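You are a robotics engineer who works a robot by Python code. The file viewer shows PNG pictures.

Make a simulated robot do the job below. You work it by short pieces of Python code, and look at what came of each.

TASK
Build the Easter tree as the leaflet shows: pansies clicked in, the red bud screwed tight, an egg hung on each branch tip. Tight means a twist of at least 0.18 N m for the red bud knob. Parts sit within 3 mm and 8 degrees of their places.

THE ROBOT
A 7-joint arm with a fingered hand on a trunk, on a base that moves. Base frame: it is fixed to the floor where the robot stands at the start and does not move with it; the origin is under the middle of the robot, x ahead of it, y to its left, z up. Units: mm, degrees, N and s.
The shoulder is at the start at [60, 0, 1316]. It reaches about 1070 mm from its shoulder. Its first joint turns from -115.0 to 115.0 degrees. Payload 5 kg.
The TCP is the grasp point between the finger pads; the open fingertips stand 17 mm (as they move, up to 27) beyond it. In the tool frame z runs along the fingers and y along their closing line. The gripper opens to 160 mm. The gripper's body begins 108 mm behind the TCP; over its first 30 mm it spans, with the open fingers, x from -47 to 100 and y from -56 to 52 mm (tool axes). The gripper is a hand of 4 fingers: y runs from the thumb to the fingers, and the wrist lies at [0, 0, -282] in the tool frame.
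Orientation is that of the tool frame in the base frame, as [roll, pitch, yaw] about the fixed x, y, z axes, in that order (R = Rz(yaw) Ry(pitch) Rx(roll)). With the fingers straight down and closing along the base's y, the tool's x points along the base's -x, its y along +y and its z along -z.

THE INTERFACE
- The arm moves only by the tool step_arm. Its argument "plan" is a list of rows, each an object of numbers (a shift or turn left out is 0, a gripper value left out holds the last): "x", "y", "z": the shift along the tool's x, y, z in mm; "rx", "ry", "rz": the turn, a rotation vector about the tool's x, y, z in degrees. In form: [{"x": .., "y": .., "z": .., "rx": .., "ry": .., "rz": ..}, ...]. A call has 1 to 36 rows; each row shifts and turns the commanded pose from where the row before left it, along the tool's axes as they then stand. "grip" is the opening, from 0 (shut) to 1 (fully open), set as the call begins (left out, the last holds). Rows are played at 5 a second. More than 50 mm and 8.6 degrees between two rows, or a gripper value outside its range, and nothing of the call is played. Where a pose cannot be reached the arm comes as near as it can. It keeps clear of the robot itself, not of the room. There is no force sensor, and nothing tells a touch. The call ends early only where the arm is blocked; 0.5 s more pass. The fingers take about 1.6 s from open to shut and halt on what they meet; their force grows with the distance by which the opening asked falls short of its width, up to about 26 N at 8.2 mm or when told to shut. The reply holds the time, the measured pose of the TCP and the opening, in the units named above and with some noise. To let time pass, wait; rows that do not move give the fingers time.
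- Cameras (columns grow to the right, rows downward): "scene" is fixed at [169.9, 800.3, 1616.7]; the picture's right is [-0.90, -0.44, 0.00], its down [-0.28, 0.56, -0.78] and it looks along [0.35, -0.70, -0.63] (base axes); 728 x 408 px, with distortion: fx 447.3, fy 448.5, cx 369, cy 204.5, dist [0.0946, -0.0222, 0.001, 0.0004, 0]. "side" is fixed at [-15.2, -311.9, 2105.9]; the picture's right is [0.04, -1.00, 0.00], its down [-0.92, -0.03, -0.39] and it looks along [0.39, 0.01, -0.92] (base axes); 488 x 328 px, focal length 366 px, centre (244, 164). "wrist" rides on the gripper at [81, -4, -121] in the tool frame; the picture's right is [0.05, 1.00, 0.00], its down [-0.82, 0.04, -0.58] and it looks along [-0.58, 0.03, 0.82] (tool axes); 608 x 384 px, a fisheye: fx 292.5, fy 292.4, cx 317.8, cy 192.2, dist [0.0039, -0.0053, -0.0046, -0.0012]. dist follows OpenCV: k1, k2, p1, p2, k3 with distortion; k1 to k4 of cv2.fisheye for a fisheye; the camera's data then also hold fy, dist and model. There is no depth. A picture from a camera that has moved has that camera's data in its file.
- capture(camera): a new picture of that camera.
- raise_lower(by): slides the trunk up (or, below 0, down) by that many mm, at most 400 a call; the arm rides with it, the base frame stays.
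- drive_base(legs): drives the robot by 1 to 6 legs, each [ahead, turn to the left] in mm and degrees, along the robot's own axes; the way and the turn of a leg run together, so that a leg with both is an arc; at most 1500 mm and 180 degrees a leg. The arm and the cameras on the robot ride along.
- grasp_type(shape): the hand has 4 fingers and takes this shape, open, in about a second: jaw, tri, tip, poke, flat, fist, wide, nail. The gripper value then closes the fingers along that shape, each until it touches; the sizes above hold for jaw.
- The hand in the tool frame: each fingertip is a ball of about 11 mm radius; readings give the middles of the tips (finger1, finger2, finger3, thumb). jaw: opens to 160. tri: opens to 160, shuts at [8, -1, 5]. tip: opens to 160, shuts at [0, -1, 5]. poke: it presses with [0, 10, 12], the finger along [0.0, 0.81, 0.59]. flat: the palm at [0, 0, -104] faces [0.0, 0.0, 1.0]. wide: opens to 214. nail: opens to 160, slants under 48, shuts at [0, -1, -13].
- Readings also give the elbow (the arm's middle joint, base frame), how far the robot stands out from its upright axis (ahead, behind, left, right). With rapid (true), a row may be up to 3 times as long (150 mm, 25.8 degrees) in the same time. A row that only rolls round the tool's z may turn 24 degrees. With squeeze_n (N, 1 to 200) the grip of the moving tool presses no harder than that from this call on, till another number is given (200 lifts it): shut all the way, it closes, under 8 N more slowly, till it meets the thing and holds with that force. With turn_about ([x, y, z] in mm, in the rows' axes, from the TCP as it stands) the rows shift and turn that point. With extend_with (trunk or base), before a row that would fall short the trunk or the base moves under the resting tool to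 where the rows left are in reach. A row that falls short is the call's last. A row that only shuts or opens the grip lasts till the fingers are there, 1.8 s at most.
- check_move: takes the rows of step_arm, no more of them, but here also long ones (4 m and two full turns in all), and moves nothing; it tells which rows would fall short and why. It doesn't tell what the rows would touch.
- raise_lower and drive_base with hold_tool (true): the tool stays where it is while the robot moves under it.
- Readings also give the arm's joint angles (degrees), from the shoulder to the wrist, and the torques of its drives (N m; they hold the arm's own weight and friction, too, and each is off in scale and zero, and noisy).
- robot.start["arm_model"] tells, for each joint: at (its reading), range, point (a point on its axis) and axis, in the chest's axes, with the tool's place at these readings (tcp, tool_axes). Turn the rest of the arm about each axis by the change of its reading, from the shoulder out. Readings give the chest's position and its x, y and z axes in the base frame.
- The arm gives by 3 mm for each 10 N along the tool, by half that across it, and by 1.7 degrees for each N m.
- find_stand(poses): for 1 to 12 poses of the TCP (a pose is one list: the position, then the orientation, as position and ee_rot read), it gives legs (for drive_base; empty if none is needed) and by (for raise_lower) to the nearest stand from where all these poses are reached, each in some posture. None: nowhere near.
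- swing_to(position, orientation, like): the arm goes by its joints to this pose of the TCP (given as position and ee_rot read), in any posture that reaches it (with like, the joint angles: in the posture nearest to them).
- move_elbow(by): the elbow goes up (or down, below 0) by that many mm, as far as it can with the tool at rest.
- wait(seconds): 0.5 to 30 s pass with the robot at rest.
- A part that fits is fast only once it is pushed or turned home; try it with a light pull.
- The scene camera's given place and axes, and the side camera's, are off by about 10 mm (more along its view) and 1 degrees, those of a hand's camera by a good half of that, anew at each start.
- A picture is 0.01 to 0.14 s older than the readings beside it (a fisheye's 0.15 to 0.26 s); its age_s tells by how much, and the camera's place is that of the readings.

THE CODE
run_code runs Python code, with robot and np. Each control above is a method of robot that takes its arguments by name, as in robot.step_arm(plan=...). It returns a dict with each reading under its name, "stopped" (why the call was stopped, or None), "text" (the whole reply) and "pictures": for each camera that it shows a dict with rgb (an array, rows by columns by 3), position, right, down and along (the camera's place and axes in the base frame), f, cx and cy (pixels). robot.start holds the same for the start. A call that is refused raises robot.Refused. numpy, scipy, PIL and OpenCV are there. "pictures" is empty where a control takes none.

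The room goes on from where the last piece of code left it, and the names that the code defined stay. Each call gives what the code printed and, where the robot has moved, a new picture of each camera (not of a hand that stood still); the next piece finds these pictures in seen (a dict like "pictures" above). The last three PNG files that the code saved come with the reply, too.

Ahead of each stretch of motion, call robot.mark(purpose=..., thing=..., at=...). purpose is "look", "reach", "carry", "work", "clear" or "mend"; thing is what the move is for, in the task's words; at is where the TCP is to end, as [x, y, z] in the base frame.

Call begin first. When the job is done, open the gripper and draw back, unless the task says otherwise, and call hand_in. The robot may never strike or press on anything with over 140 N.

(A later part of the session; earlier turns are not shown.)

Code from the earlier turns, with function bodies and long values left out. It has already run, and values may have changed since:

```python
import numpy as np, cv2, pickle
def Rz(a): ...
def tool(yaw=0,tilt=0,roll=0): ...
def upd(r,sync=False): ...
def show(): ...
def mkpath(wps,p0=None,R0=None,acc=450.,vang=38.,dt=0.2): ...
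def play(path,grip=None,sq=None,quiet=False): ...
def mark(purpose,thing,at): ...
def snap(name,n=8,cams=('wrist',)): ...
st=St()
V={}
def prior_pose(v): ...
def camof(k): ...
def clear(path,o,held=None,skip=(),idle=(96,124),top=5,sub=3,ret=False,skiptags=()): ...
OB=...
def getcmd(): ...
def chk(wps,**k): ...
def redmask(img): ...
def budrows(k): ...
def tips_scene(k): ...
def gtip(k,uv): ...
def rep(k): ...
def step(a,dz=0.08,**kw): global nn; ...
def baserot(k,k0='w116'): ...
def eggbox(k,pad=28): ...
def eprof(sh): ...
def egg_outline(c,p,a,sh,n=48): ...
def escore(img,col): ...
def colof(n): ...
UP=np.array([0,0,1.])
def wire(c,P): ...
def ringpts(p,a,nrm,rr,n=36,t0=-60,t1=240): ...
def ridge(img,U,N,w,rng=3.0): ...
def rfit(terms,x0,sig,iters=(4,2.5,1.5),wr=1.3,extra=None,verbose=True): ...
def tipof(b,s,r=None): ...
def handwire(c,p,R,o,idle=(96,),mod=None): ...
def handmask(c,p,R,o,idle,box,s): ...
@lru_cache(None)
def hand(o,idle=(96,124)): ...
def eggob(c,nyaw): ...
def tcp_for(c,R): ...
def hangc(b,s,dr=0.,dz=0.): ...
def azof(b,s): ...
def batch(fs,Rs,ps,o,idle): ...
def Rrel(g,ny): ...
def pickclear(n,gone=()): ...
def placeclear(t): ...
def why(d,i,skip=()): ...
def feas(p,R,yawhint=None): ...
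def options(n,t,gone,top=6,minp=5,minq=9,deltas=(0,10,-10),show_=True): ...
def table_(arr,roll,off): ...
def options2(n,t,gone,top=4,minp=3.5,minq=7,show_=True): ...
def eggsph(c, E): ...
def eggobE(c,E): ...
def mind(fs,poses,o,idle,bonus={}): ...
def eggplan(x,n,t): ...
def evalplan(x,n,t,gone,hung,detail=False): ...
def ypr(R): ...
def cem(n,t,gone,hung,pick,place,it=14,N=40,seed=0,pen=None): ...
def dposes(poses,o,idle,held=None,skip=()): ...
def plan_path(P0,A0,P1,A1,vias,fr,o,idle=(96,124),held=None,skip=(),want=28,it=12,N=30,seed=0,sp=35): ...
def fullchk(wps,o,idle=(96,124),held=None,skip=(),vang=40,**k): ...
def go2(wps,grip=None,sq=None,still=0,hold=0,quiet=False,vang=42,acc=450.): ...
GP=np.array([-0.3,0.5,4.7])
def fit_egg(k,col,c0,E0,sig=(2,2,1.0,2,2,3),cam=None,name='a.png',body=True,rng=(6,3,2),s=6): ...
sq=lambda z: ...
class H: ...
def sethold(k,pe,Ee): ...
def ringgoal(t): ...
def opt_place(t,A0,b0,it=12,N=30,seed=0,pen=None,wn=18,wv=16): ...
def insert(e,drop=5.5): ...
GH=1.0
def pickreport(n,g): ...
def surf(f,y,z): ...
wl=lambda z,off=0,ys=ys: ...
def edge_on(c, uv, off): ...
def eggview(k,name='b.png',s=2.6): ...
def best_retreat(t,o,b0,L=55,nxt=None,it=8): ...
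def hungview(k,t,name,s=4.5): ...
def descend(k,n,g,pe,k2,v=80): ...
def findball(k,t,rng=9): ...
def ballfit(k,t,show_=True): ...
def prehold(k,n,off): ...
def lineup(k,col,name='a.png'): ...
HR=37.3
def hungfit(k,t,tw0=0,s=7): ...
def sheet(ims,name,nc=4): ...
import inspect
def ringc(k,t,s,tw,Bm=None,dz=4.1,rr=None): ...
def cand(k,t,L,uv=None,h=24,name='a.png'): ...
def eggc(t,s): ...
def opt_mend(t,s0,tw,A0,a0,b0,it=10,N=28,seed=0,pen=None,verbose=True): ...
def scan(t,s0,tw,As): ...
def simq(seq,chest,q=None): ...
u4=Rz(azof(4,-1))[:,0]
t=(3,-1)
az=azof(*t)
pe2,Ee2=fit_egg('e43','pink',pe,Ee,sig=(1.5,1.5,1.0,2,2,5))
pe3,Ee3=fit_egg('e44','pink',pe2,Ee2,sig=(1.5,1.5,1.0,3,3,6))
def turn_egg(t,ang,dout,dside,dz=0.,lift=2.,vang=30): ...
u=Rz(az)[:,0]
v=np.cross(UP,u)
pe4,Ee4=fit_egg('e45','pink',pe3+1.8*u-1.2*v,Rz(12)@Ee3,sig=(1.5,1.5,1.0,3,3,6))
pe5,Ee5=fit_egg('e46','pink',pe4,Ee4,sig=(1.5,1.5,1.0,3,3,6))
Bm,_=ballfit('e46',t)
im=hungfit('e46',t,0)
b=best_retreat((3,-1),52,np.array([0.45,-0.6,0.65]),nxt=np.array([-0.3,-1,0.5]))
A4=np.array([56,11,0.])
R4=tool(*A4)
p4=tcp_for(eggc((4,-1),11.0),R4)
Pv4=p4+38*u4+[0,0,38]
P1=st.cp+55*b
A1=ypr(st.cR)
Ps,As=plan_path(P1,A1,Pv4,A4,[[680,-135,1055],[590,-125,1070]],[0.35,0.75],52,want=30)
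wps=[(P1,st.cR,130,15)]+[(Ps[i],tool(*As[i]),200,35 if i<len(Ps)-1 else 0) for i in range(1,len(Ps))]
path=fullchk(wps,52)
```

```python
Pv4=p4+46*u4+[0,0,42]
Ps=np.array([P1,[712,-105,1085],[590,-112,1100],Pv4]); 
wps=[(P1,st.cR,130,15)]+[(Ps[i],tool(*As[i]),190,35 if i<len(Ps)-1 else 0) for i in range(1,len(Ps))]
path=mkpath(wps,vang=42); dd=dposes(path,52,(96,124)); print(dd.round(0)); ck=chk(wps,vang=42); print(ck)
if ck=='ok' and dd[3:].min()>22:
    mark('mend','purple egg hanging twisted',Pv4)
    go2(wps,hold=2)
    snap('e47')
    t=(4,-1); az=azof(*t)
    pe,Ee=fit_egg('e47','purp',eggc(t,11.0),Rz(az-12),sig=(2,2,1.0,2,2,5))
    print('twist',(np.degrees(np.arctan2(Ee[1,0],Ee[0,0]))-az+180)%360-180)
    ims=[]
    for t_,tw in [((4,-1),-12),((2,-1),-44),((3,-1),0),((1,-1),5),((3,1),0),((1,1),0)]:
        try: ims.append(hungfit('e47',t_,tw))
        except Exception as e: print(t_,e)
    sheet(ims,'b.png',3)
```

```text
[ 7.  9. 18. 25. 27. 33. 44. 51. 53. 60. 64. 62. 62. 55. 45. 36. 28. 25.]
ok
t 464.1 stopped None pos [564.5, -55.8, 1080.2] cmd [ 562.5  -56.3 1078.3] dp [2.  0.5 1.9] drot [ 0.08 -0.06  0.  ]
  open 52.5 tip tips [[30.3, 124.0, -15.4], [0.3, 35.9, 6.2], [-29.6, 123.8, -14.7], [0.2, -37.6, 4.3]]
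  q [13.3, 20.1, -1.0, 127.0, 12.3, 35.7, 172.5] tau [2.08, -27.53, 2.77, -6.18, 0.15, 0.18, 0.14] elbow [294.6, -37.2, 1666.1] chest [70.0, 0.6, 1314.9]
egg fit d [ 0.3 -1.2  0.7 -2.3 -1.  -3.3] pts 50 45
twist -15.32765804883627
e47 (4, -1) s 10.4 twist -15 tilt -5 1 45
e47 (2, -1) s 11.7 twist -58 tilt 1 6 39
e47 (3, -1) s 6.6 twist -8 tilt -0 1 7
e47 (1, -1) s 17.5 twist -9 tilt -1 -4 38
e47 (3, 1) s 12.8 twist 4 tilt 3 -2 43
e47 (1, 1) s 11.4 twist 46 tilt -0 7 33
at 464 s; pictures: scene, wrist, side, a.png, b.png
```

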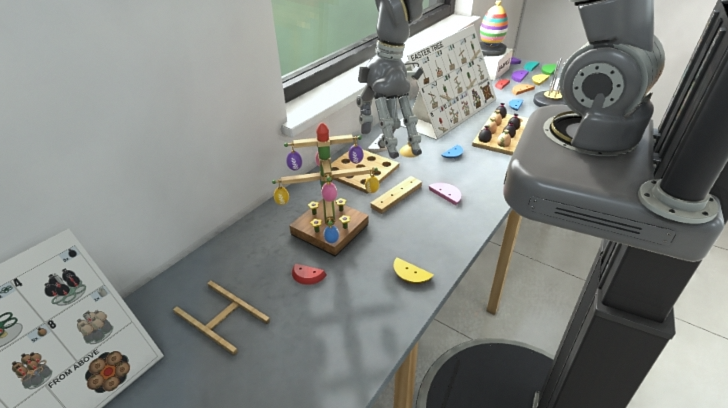

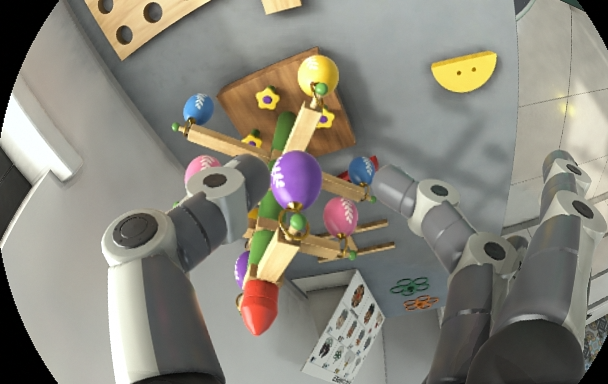

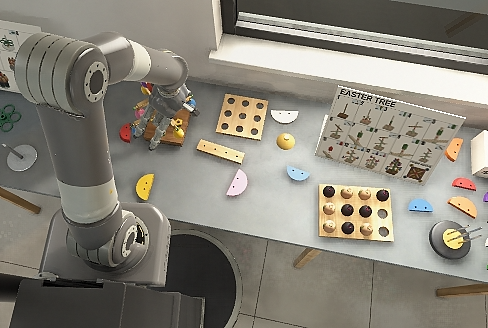

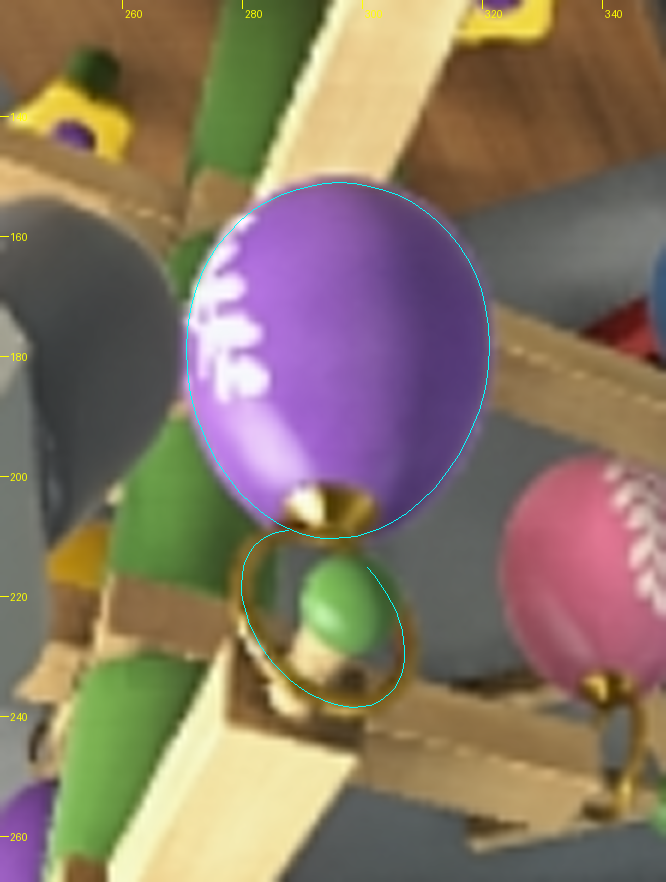

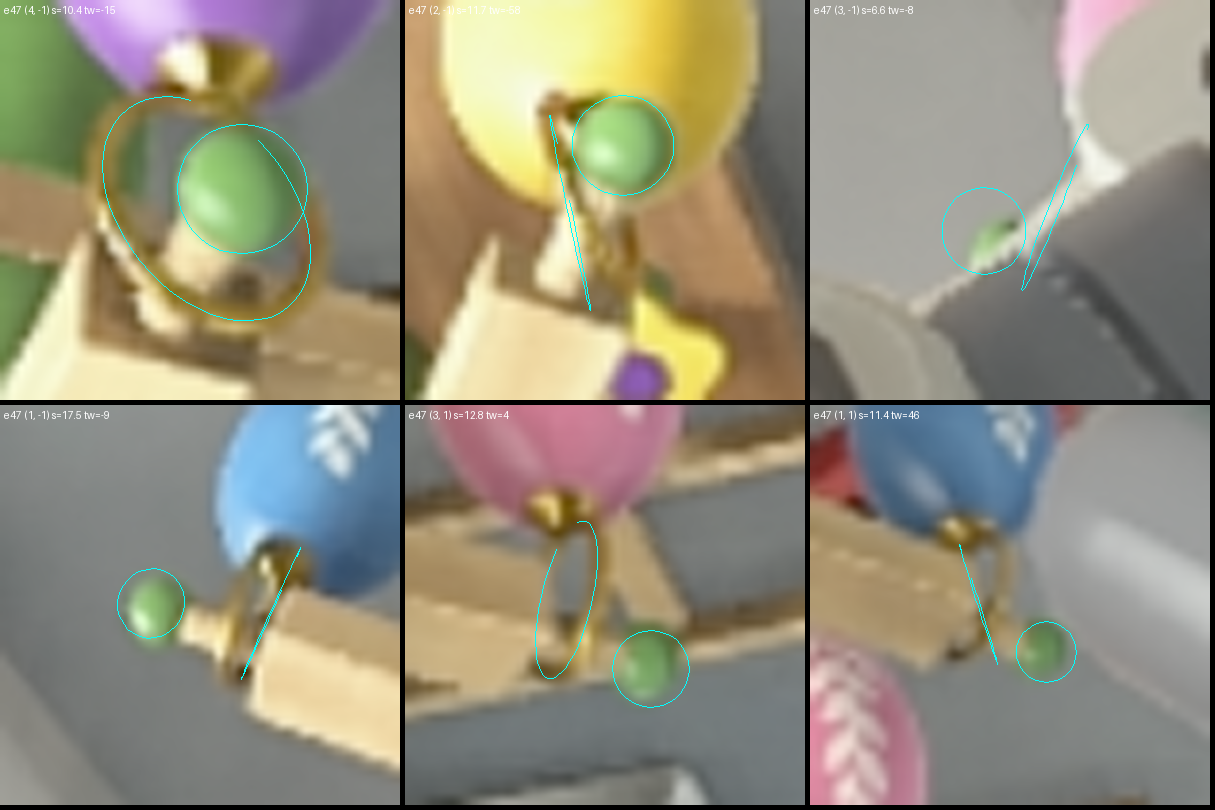

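```python
A=np.array([58,11,0.]); R0=tool(*A); p0=tcp_for(pe,R0)
a=st.cp-p0; a/=np.linalg.norm(a)
OB['hung4-1']=eggob(pe,az-14)
wps=[(p0+14*a,R0,110,8),(p0,R0,50,0)]
path=mkpath(wps,vang=42); clear(path,52,top=4,sub=2); ck=chk(wps,vang=42); print(ck)
if ck=='ok':
    mark('mend','purple egg hanging twisted',p0)
    go2(wps,hold=2)
    snap('e48')
    pe2,Ee2=fit_egg('e48','purp',pe,Ee,sig=(1.5,1.5,1.0,2,2,5))
    pa,Ra=prior_pose(V['e48']); print('egg in tool',(Ra.T@(pe2-pa)).round(1),'want',(GP-Ra.T@[0,0,GH]).round(1))
    print('twist',(np.degrees(np.arctan2(Ee2[1,0],Ee2[0,0]))-az+180)%360-180)
    Bm,_=ballfit('e48',t); print('egg from ball',(Rz(-az)@(pe2-Bm)).round(1))
    sheet([hungfit('e48',t,-14),hungfit('e48',(2,-1),-40)],'b.png',2)
```

```text
clear [(7.3, 'hung4-1', 'ftip', np.float64(1.0)), (21.7, 'br4', 'ttip', np.float64(0.3)), (39.7, 'br3', 'ttip', np.float64(1.0)), (43.9, 'br2', 'ttip', np.float64(1.0))]
ok
t 465.5 stopped None pos [601.8, -31.3, 1038.3] cmd [ 600.3  -30.8 1037. ] dp [ 1.5 -0.5  1.3] drot [ 0.27  0.06 -0.26]
  open 52.5 tip tips [[30.3, 124.0, -15.4], [0.3, 35.9, 6.2], [-29.6, 123.8, -14.7], [0.2, -37.6, 4.3]]
  q [0.6, 29.1, -10.7, 121.3, 23.6, 34.6, 165.4] tau [2.27, -32.99, 1.24, -5.8, 0.19, 0.24, 0.08] elbow [350.9, -9.4, 1633.7] chest [69.7, 0.6, 1314.6]
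egg fit d [-0.9 -1.1  0.1 -0.8  0.1  2.4] pts 42 45
egg in tool [1.4 1.9 6.4] want [-0.1  0.5  5.7]
twist -12.946452421427466
ball at [338.5 239.4] fill 0.88
ball: px off [-1.   1.5] shift [0.6 0.3 0.3]
egg from ball [ -8.5   1.4 -42.2]
e48 (4, -1) s 10.3 twist -12 tilt -6 -1 45
e48 (2, -1) s 8.8 twist -45 tilt 1 3 48
at 466 s; pictures: scene, wrist, side, a.png, b.png
```

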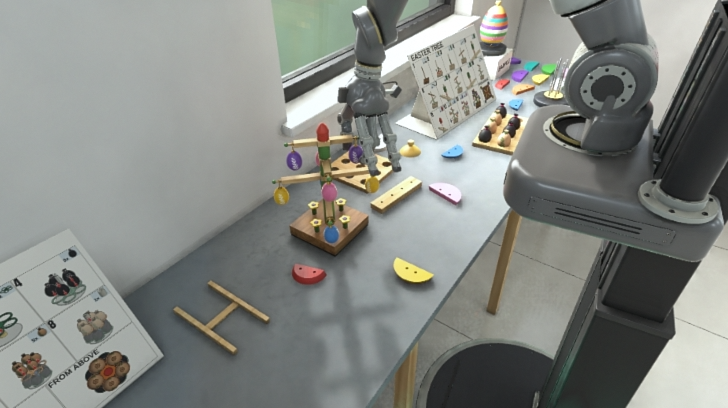

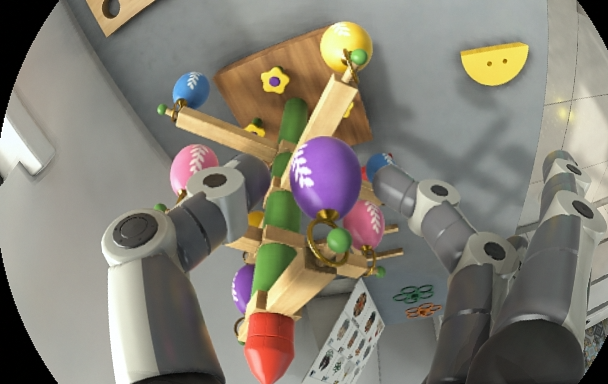

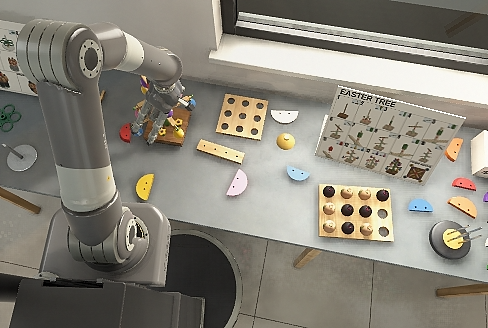

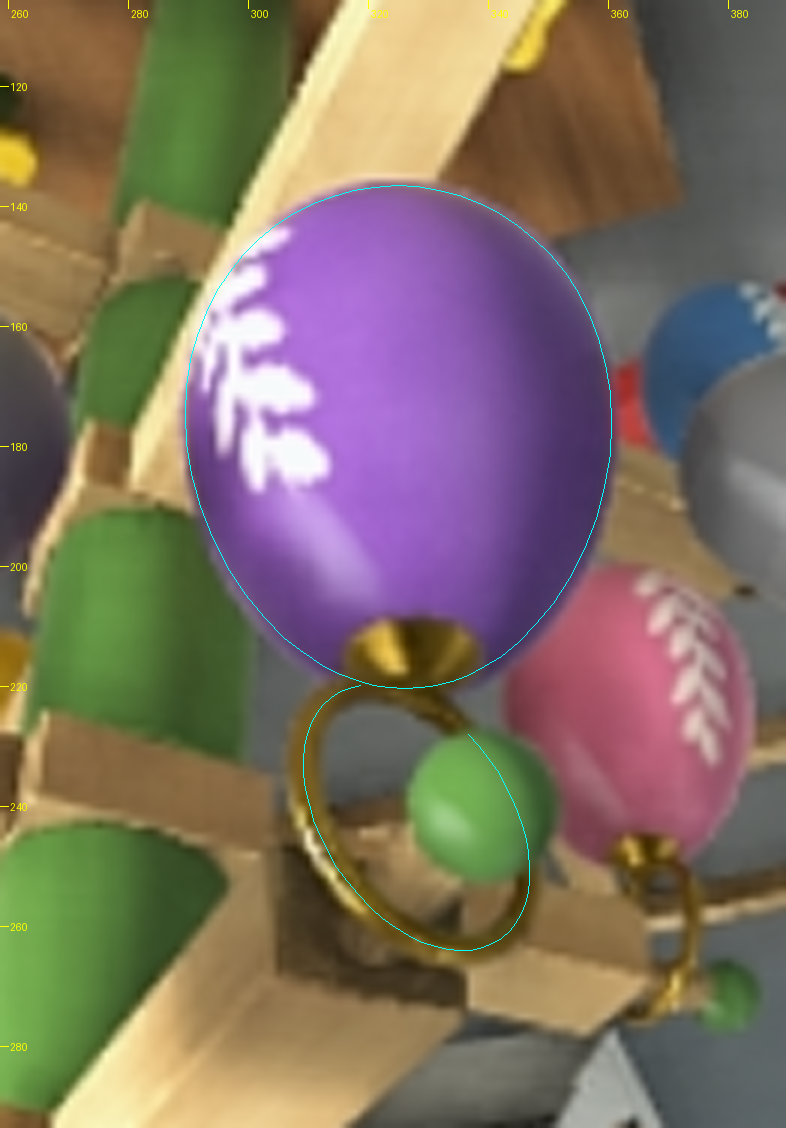

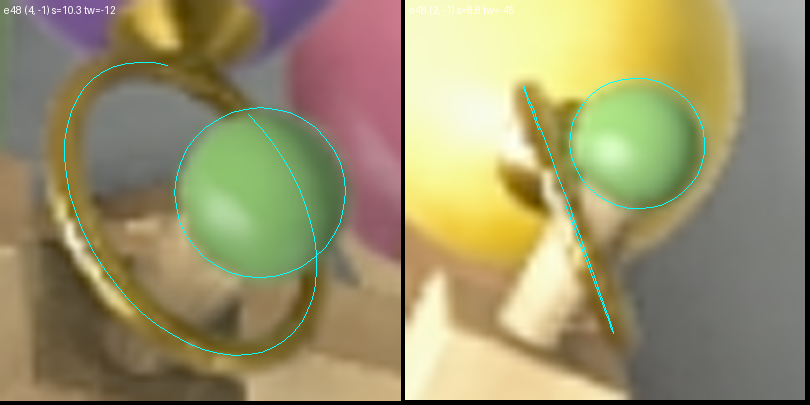

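```python
pc=st.cp+1.3*st.cR[:,0]
play([(st.cp,st.cR)]+[(pc,st.cR)]*4,0,8)
snap('e49')
pe3,Ee3=fit_egg('e49','purp',pe2,Ee2,sig=(1.5,1.5,1.0,3,3,6))
pa,Ra=prior_pose(V['e49']); print('egg in tool',(Ra.T@(pe3-pa)).round(1))
print('twist',(np.degrees(np.arctan2(Ee3[1,0],Ee3[0,0]))-az+180)%360-180, 'axis',Ee3[:,2].round(3))
Bm,_=ballfit('e49',t); print('egg from ball',(Rz(-az)@(pe3-Bm)).round(1),'ring',(Rz(-az)@(pe3+HR*Ee3[:,2]-Bm)).round(1))
sheet([hungfit('e49',t,-13)],'b.png',1)
```

```text
t 466.8 stopped None pos [600.7, -32.5, 1038.1] cmd [ 599.6  -31.9 1036.8] dp [ 1.1 -0.6  1.3] drot [ 0.27  0.06 -0.26]
  open 32.8 tip tips [[30.3, 124.0, -15.4], [-0.1, 26.6, 6.2], [-29.6, 123.8, -14.7], [-0.1, -30.1, 4.2]]
  q [-0.9, 29.2, -12.6, 121.5, 25.3, 35.0, 163.7] tau [1.73, -32.13, 0.99, -5.99, 0.16, 0.36, 0.06] elbow [352.1, -3.9, 1633.7] chest [69.9, 0.6, 1315.1]
egg fit d [ 1.6 -1.5 -0.3  0.9 -1.4  2.1] pts 44 41
egg in tool [ 0.1 -0.3  6.9]
twist -10.89628763325868 axis [-0.043  0.038  0.998]
ball at [336.5 240.5] fill 0.84
ball: px off [-2.5  0. ] shift [ 0.9 -0.4 -0. ]
egg from ball [ -9.2   2.9 -42.1] ring [-8.7  0.8 -4.9]
e49 (4, -1) s 10.4 twist -8 tilt -1 0 42
at 467 s; pictures: scene, wrist, side, a.png, b.png
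```

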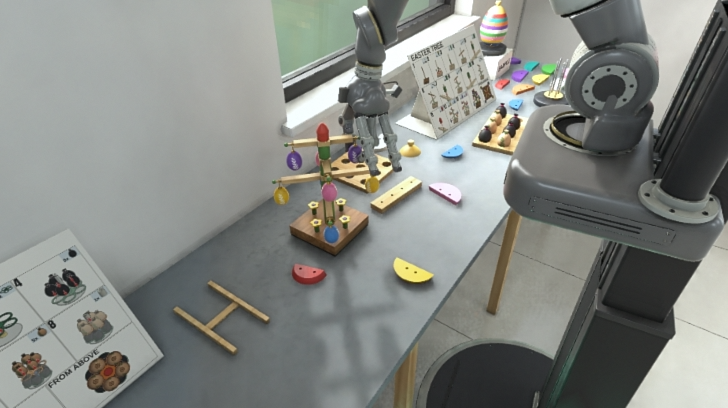

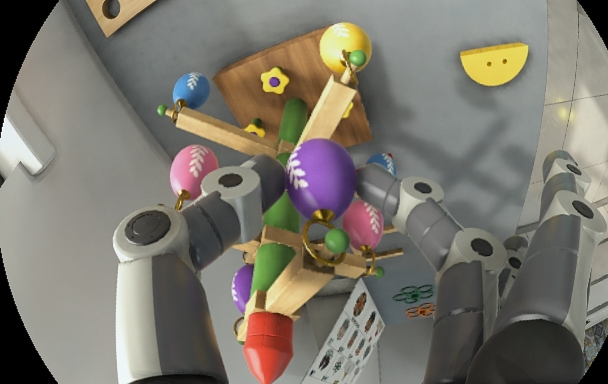

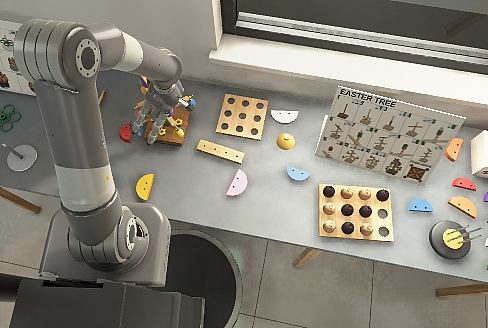

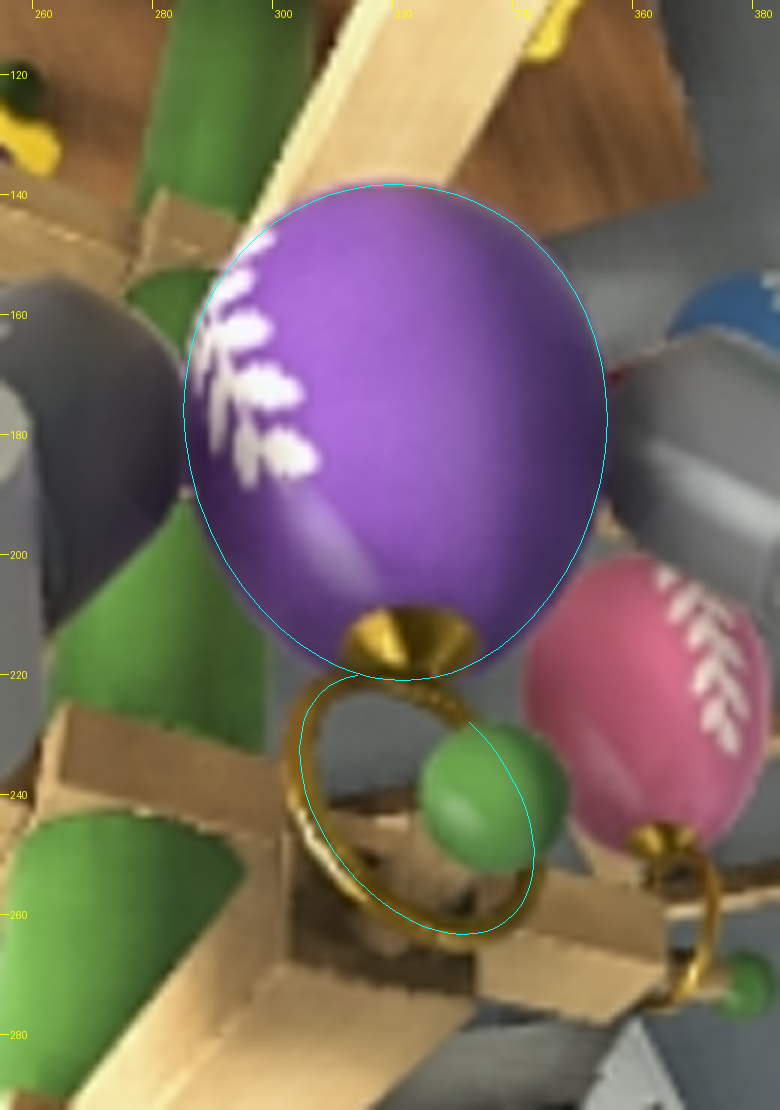

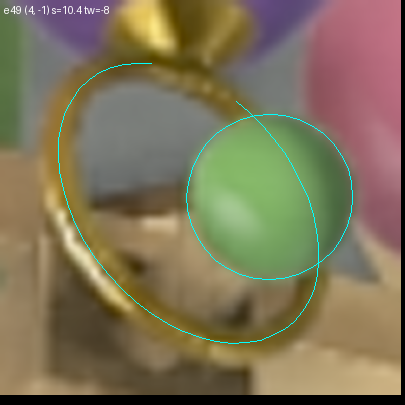

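```python
u=Rz(az)[:,0]; v=np.cross(UP,u)
path=turn_egg(t,10,-1.5,-0.3)
print(dposes(path,34,(96,),skip=('hung4-1',)).round(0))
play(path,None,None)
snap('e50')
pe4,Ee4=fit_egg('e50','purp',pe3-1.5*u-0.3*v,Rz(10)@Ee3,sig=(1.5,1.5,1.0,3,3,6))
print('twist',(np.degrees(np.arctan2(Ee4[1,0],Ee4[0,0]))-az+180)%360-180, 'axis',Ee4[:,2].round(3))
Bm,_=ballfit('e50',t); print('egg from ball',(Rz(-az)@(pe4-Bm)).round(1),'ring',(Rz(-az)@(pe4+HR*Ee4[:,2]-Bm)).round(1))
sheet([hungfit('e50',t,0)],'b.png',1)
```

```text
[23. 22. 21. 20. 19. 20. 20. 20.]
t 468.3 stopped None pos [600.5, -30.4, 1038.4] cmd [ 600.8  -30.8 1036.8] dp [-0.3  0.4  1.6] drot [ 0.22  0.02 -0.28]
  open 32.8 tip tips [[29.4, 94.9, 4.1], [0.2, 26.4, 5.9], [-30.0, 96.3, 4.5], [-0.4, -28.9, 4.1]]
  q [-1.4, 30.1, -13.6, 119.9, 23.9, 38.4, 153.5] tau [1.87, -33.23, 1.01, -6.02, 0.23, 0.28, 0.13] elbow [360.2, -2.8, 1632.5] chest [70.0, 0.6, 1314.6]
egg fit d [-0.5  0.7  0.3 -0.   0.4  0.7] pts 44 41
twist -0.21043493179951156 axis [-0.042  0.029  0.999]
ball at [339.4 239.6] fill 0.91
ball: px off [-1.5  0. ] shift [ 0.6 -0.2 -0. ]
egg from ball [-10.8   2.1 -41.8] ring [-10.2   0.3  -4.5]
e50 (4, -1) s 11.5 twist -0 tilt -3 -1 42
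at 468 s; pictures: scene, wrist, side, a.png, b.png
```

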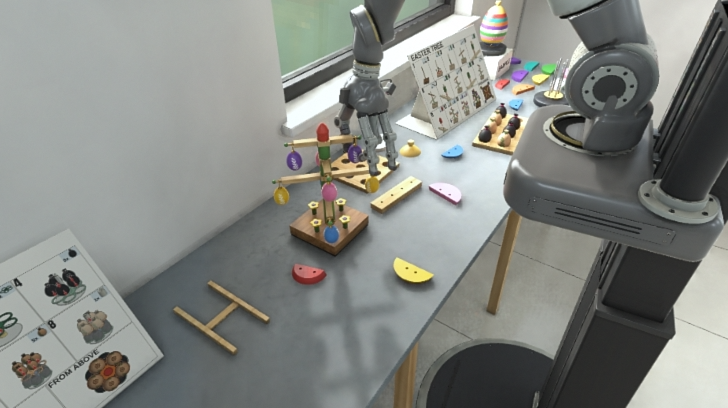

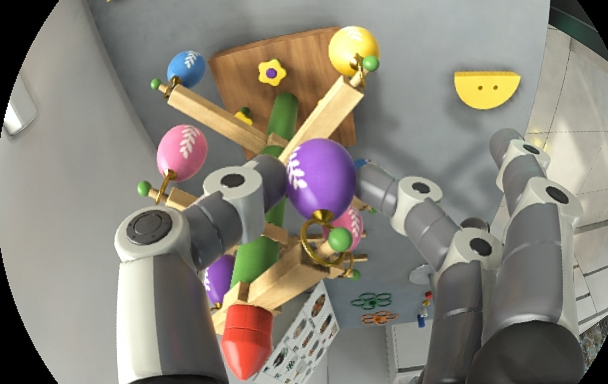

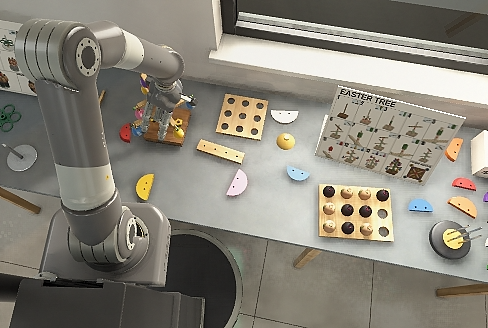

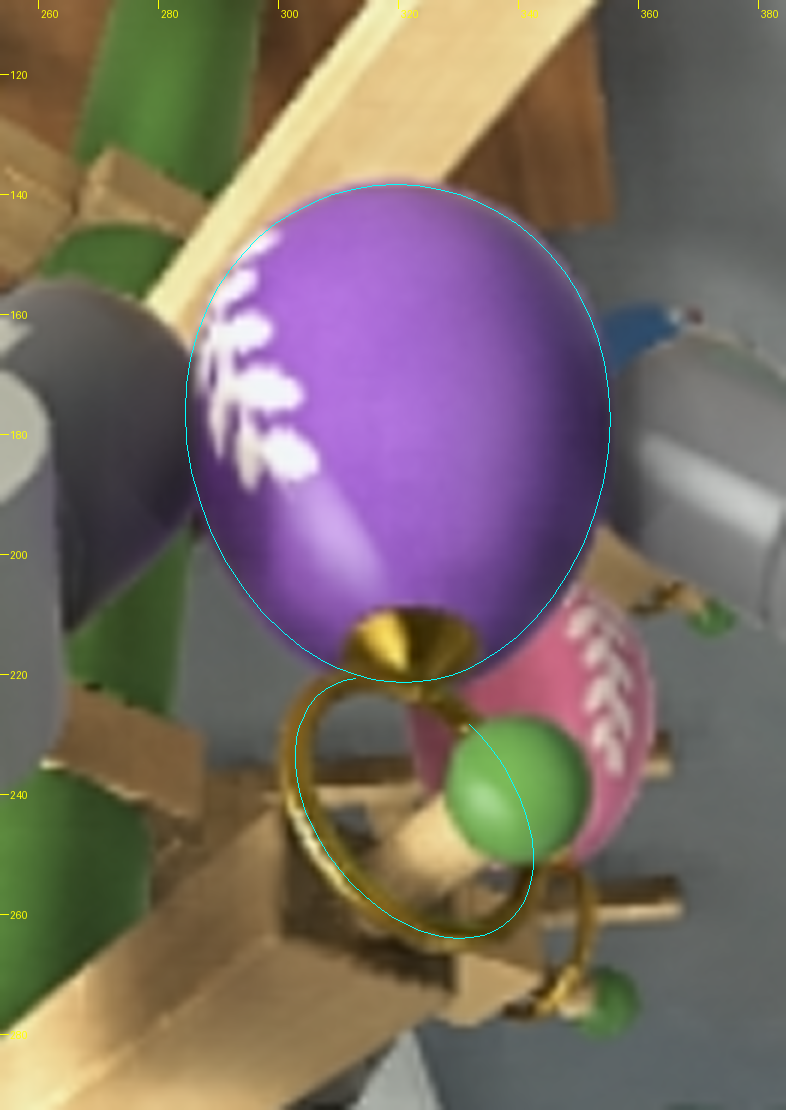

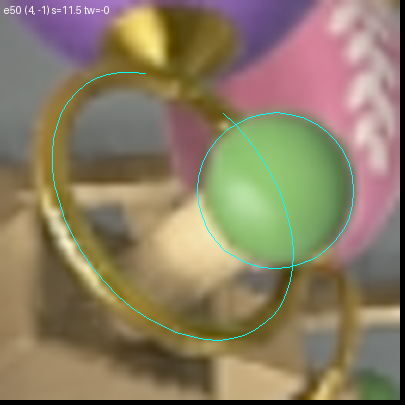

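```python
mark('clear','purple egg',st.cp)
play([(st.cp,st.cR)]*4,52/160,None)
snap('e51')
pe5,Ee5=fit_egg('e51','purp',pe4,Ee4,sig=(1.5,1.5,1.0,3,3,6))
print('twist',(np.degrees(np.arctan2(Ee5[1,0],Ee5[0,0]))-az+180)%360-180, 'axis',Ee5[:,2].round(3))
Bm,_=ballfit('e51',t); print('egg from ball',(Rz(-az)@(pe5-Bm)).round(1))
sheet([hungfit('e51',t,0),hungfit('e51',(3,-1),0),hungfit('e51',(2,-1),-44)],'b.png',3)
OB['hung4-1']=eggob(pe5,az)
scan((2,-1),9.0,-44,[(h,tl,0) for h in (44,50,56,62) for tl in (22,27,32)])
```

```text
t 470.1 stopped None pos [600.5, -30.4, 1038.6] cmd [ 600.8  -30.8 1036.8] dp [-0.3  0.4  1.8] drot [ 0.22  0.02 -0.28]
  open 51.7 tip tips [[29.8, 124.3, -15.9], [-0.3, 36.2, 5.5], [-29.9, 122.5, -12.5], [0.5, -38.3, 3.6]]
  q [-1.4, 30.1, -13.6, 119.9, 23.9, 38.3, 153.5] tau [1.87, -32.51, 1.0, -6.12, 0.14, 0.27, 0.13] elbow [360.2, -2.8, 1632.5] chest [69.9, 0.6, 1314.6]
egg fit d [-1.4 -0.4 -0.3  0.4  1.4 -1.4] pts 45 37
twist -1.6561329981489052 axis [-0.017  0.024  1.   ]
ball at [339.3 240.3] fill 0.92
ball: px off [-1.5  1. ] shift [0.7 0.2 0.2]
egg from ball [ -9.2   1.9 -42.4]
e51 (4, -1) s 10.8 twist 1 tilt -2 -1 39
e51 (3, -1) s 12.7 twist -3 tilt -1 -3 48
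e51 (2, -1) s 12.2 twist -56 tilt 6 3 38
(44, 22, 0) [(14.5, 'hung4-1', 'palm'), (14.7, 'hung4-1', 'palm')] [[48, 46, 30, 130, 10, 1, -172], [29, 45, 9, 116, 21, 34, 125]]
(44, 27, 0) [(16.1, 'br2', 'td'), (21.5, 'br2', 'td')] [[57, 50, 36, 131, 5, -1, -172], [33, 48, 11, 114, 21, 39, 119]]
(44, 32, 0) [(17.5, 'br2', 'td'), (22.8, 'br2', 'td')] [[65, 55, 40, 132, -1, -3, -172], [37, 50, 13, 112, 21, 43, 115]]
(50, 22, 0) [(11.1, 'hung4-1', 'palm'), (11.3, 'hung4-1', 'palm')] [[49, 46, 30, 128, 1, 5, -172], [26, 46, 7, 114, 18, 38, 120]]
(50, 27, 0) [(13.8, 'br2', 'td'), (18.5, 'br2', 'td')] [[58, 51, 36, 129, -4, 4, -172], [30, 48, 9, 112, 18, 43, 115]]
(50, 32, 0) [(15.2, 'br2', 'td'), (20.0, 'br2', 'td')] [[66, 56, 41, 129, -10, 3, -172], [33, 51, 10, 109, 18, 48, 111]]
(56, 22, 0) [(7.1, 'hung4-1', 'palm'), (7.4, 'hung4-1', 'palm')] [[42, 45, 23, 127, 34, 12, 148], [24, 47, 5, 112, 16, 41, 116]]
(56, 27, 0) [(11.1, 'br2', 'tm'), (15.0, 'br2', 'tm')] [[51, 48, 29, 127, 36, 11, 141], [27, 49, 7, 110, 16, 47, 111]]
(56, 32, 0) [(12.8, 'br2', 'td'), (16.9, 'br2', 'td')] [[58, 52, 33, 127, 37, 12, 135], [30, 51, 8, 107, 15, 52, 107]]
(62, 22, 0) [(3.1, 'hung4-1', 'palm'), (3.4, 'hung4-1', 'palm')] [[40, 44, 20, 125, 31, 16, 145], [22, 47, 4, 111, 14, 44, 111]]
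(62, 27, 0) [(7.9, 'br2', 'tm'), (11.1, 'br2', 'tm')] [[48, 47, 25, 124, 33, 17, 138], [25, 49, 5, 108, 13, 50, 107]]
(62, 32, 0) [(9.9, 'br2', 'tm'), (13.1, 'br2', 'tm')] [[54, 51, 29, 124, 34, 19, 131], [27, 52, 6, 104, 12, 56, 103]]
at 470 s; pictures: scene, wrist, side, a.png, b.png
```

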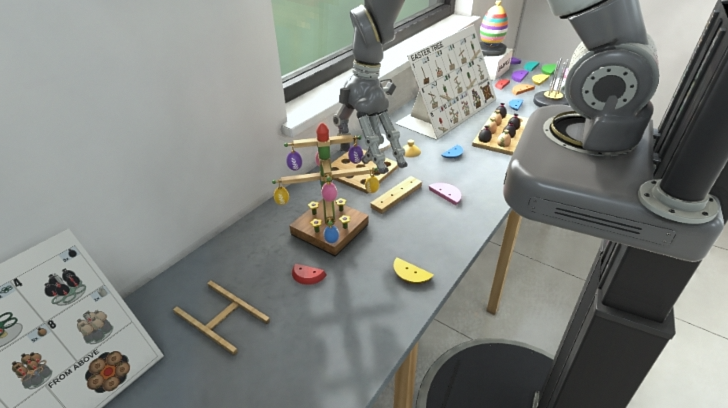

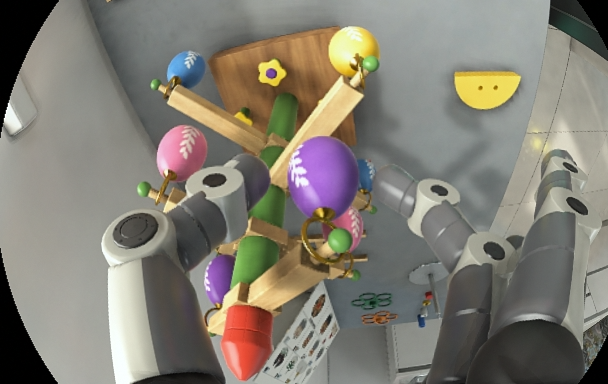

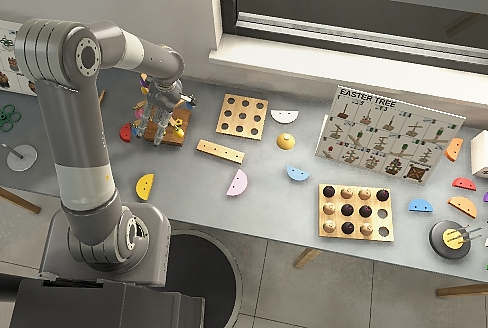

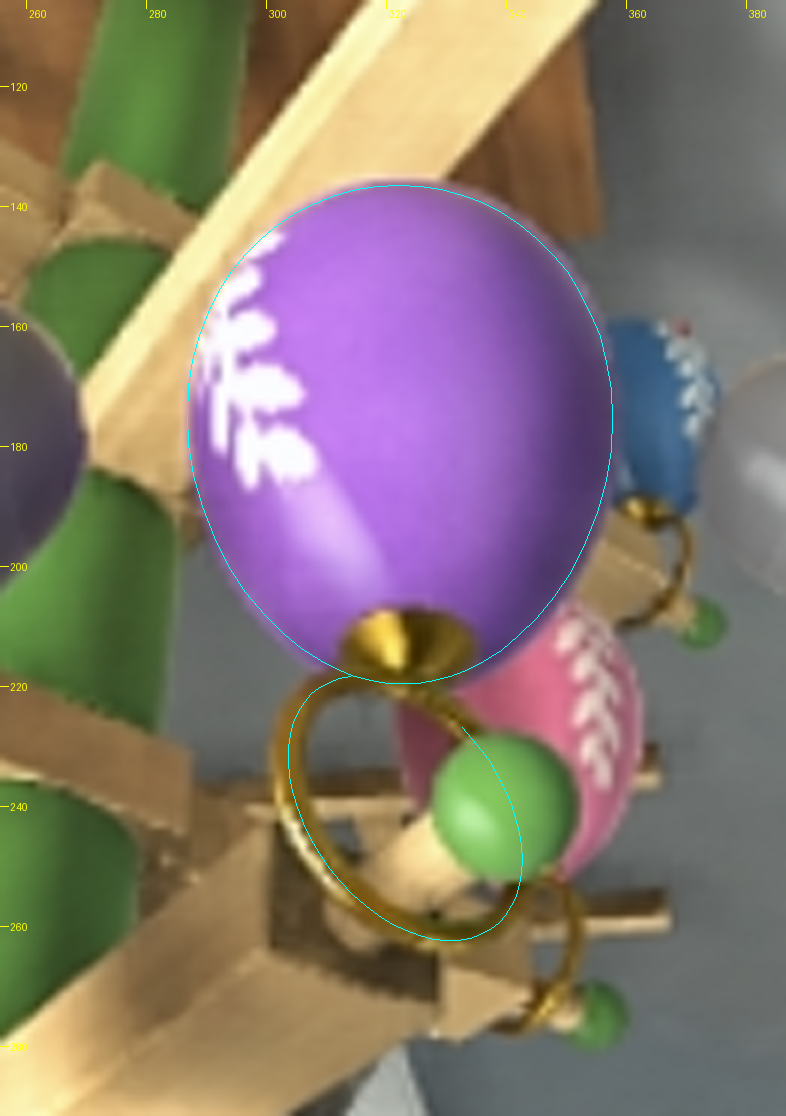

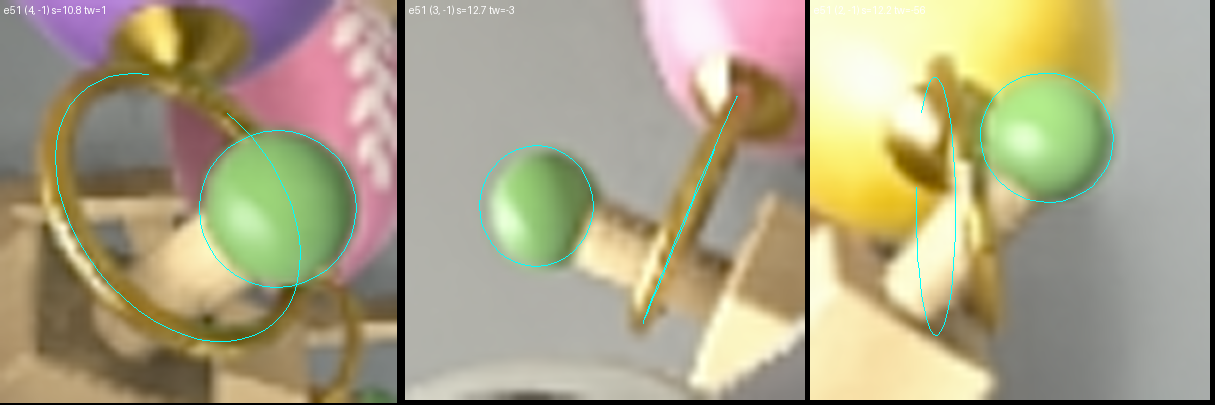

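```python
t=(2,-1); az=azof(*t); u2=Rz(az)[:,0]
b=best_retreat((4,-1),52,np.array([-0.5,-0.6,0.5]),nxt=np.array([-0.8,-0.6,0.2]))
A2=np.array([42,27,0.]); R2=tool(*A2); p2=tcp_for(eggc(t,9.0),R2)
Pv2=p2+48*u2+[0,0,22]; Pup=Pv2+[0,0,100]
P1=st.cp+45*b
wps=[(P1,st.cR,130,20),(Pup,R2,170,0)]
path=mkpath(wps,vang=42); print(dposes(path,52,(96,124)).round(0)); print(chk(wps,vang=42))
print(dposes([(Pv2+[0,0,z],R2) for z in (100,75,50,25,0)],52,(96,124)).round(0), Pv2,p2)
print(dposes([(p2+f*(Pv2-p2),R2) for f in (1,.75,.5,.25,0)],52,(96,124),skip=('hung2-1',)).round(0))
seq=[(st.cp,ypr(st.cR)),(P1,ypr(st.cR)),(Pup,A2),(p2+[0,0,100],A2),(p2+[0,0,100],A2+[22,0,0]),(p2+[0,0,100],A2+[44,0,0])]
for r in simq(seq,np.array(st.chest)): print('   ',r)
print(chk(wps+[(p2+[0,0,100],R2,100,0),(p2+[0,0,102],Rz(44)@R2,100,0)],vang=42))
```

```text
retreat [-0.47 -0.81  0.35] [ 9.2 12.1 16.  23.  35.3] [(26.4, 'br4', 'td'), (32.6, 'br3', 'ttip'), (38.0, 'sp3', 'ttip')]
[ 7.  8. 17. 29. 36. 46. 56. 65. 68.]
ok
[68. 60. 44. 36. 36.] [528.96156783 -87.27931851 961.82030366] [566.99147071 -57.99235064 939.82030366]
[39. 35. 33. 34. 33.]
    ([2, 27, -15, 122, 22, 40, 149], 0.0)
    ([24, 20, -6, 139, 59, 35, 127], 0.0)
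    ([20, 25, -3, 135, 67, 30, 127], 0.0)
    ([21, 29, -4, 127, 43, 42, 123], 0.0)
    ([21, 33, -3, 118, 25, 53, 114], 0.0)
ok
at 470 s; pictures: scene, wrist, side
```

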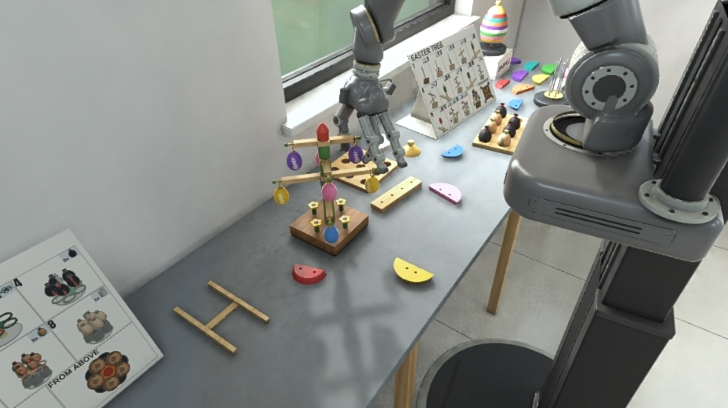

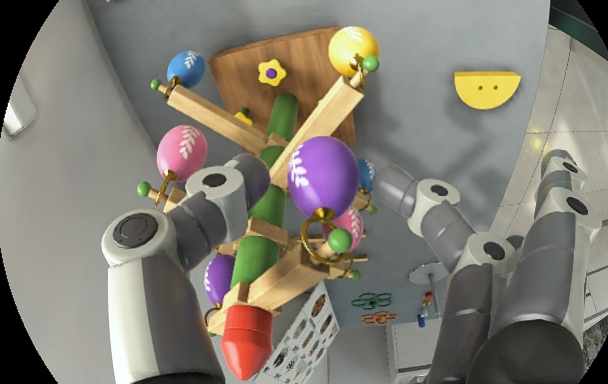

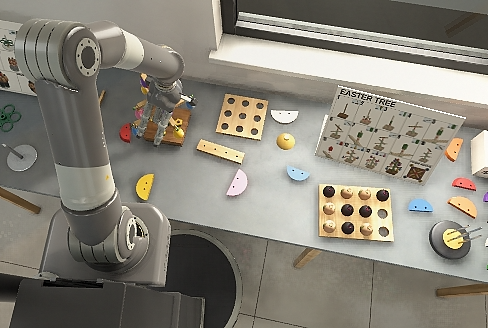

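```python
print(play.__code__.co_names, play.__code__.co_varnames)
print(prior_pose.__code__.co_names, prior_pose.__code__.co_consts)
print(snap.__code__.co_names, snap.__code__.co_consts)
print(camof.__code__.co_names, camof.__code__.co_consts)
import types
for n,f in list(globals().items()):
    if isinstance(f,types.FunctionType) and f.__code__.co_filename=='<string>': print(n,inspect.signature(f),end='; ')
print()
print(vars(st).keys() if hasattr(st,'__dict__') else dir(st))
```

```text
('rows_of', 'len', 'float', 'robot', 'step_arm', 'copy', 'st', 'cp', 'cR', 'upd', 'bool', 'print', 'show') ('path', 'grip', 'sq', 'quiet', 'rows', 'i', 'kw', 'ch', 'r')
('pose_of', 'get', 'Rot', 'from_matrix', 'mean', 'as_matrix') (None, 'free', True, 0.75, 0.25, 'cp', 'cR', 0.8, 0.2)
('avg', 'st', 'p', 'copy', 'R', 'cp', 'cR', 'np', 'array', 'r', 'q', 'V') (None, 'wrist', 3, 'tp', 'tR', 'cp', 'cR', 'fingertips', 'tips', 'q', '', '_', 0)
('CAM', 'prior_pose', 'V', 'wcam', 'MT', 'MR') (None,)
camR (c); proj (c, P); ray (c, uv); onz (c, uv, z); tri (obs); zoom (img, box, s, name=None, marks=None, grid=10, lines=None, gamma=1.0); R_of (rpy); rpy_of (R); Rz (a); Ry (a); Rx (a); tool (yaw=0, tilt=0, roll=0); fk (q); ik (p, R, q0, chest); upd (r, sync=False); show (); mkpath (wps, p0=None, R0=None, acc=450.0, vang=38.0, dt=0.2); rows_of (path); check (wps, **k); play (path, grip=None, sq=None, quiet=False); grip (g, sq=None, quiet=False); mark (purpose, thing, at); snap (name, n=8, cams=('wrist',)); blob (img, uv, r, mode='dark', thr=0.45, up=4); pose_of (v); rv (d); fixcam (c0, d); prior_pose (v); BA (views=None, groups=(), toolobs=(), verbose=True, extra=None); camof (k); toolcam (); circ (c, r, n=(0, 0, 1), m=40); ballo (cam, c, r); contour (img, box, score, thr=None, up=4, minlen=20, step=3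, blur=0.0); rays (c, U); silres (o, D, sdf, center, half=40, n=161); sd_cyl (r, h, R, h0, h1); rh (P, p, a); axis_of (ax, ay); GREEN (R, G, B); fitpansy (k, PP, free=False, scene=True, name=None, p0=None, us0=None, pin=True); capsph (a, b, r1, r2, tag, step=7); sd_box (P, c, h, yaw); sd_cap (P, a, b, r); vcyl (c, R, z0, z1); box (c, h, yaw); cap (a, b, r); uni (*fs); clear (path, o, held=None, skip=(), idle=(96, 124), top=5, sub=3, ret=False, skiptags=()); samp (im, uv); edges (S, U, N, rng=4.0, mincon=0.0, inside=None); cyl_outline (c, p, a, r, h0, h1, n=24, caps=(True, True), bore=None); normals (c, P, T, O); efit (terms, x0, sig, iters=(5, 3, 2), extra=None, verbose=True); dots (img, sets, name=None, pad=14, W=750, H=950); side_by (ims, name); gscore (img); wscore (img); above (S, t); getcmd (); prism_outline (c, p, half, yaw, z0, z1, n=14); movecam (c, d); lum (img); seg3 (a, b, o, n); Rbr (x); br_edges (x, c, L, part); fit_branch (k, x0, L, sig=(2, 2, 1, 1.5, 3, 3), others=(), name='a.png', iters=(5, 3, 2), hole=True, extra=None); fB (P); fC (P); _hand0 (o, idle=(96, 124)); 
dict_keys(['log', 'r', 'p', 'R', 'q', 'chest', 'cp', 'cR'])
at 470 s; pictures: none, as the robot has not moved
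```

```python
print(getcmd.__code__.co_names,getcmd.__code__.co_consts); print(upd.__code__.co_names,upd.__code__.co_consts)
mark('mend','yellow egg hanging twisted',Pv2)
go2(wps)
if st.r['stopped'] is None and np.linalg.norm(st.p-Pup)<5:
    cp0=st.cp.copy(); cR0=st.cR.copy()
    r=robot.raise_lower(by=-100); print(r['text'][:300]); upd(r)
    st.cp=cp0-[0,0,100]; st.cR=cR0; show()
    snap('e52')
    try: print('getcmd',getcmd(),st.cp)
    except Exception as e: print('getcmd ERR',e)
```

```text
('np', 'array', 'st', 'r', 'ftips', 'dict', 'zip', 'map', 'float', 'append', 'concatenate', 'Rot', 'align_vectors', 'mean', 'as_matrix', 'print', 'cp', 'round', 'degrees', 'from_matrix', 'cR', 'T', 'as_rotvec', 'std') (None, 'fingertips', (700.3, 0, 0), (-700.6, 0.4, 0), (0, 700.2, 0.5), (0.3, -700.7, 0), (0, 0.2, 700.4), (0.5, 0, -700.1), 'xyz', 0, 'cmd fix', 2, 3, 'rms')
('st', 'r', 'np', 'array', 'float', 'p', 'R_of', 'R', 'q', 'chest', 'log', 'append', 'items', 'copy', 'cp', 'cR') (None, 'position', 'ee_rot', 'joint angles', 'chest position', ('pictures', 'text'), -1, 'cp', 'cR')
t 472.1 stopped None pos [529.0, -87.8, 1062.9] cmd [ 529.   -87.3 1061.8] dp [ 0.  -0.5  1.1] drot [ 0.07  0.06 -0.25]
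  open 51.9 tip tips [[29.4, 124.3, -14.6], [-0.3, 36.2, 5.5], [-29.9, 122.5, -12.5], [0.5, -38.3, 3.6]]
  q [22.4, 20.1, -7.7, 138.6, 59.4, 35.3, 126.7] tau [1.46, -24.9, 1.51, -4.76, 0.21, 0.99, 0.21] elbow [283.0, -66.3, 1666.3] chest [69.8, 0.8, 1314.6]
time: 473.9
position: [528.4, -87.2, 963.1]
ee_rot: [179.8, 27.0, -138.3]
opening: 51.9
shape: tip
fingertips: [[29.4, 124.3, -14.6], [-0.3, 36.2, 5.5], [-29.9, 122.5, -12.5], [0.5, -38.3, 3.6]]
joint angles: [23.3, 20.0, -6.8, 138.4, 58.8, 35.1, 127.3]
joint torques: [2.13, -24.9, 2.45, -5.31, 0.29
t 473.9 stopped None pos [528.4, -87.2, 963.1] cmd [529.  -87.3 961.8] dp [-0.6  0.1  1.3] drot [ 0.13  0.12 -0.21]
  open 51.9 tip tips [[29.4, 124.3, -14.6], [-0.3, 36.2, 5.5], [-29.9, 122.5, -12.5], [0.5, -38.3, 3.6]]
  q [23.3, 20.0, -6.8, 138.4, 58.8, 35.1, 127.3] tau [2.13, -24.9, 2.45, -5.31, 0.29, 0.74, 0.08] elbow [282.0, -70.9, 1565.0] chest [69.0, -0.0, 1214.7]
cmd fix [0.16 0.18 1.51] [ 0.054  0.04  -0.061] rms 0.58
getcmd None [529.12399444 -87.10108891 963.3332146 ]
at 474 s; pictures: scene, wrist, side
```

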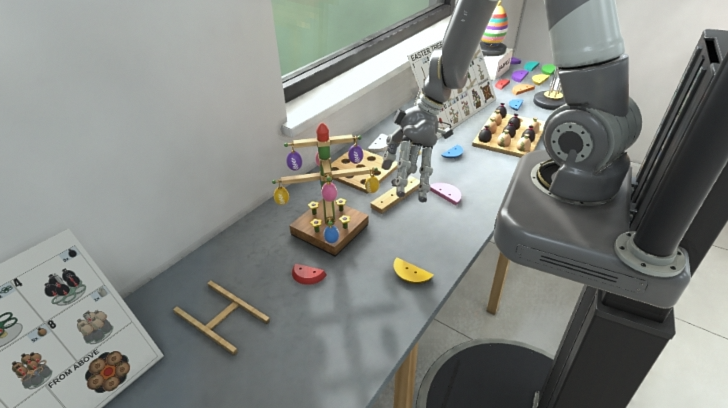

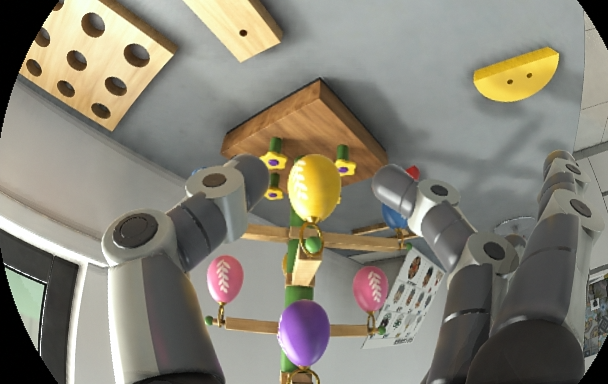

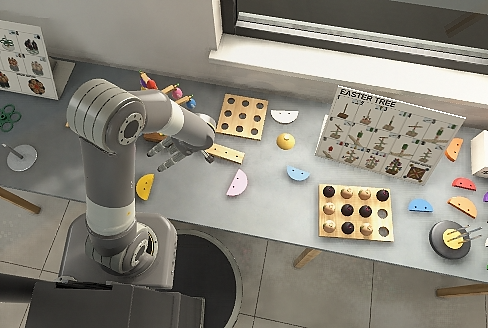

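```python
snap('e52')
pe,Ee=fit_egg('e52','yel',eggc(t,9.0),Rz(az-44),sig=(2,2,1.0,2,2,5))
print(pe.round(1),(pe-eggc(t,9.0)).round(1))
print('twist',(np.degrees(np.arctan2(Ee[1,0],Ee[0,0]))-az+180)%360-180)
Bm,_=ballfit('e52',t); print('egg from ball',(Rz(-az)@(pe-Bm)).round(1))
sheet([hungfit('e52',t,-44),hungfit('e52',(3,-1),0),hungfit('e52',(3,1),0),hungfit('e52',(1,1),0)],'b.png',4)
```

```text
egg fit d [ 0.3  0.8  0.4  0.3 -0.1 -0.8] pts 31 46
[568.7 -55.2 935.1] [0.3 0.8 0.4]
twist -44.78269018947188
ball at [312.5 244.2] fill 0.88
ball: px off [0.  2.5] shift [0.6 0.7 1.3]
egg from ball [ -8.8  -0.3 -43.5]
e52 (2, -1) s 9.3 twist -45 tilt -1 -0 46
e52 (3, -1) s 12.3 twist -10 tilt 0 -5 39
e52 (3, 1) s 12.9 twist 3 tilt -0 -2 48
e52 (1, 1) s 10.6 twist 27 tilt -0 -4 42
at 474 s; pictures: a.png, b.png
```

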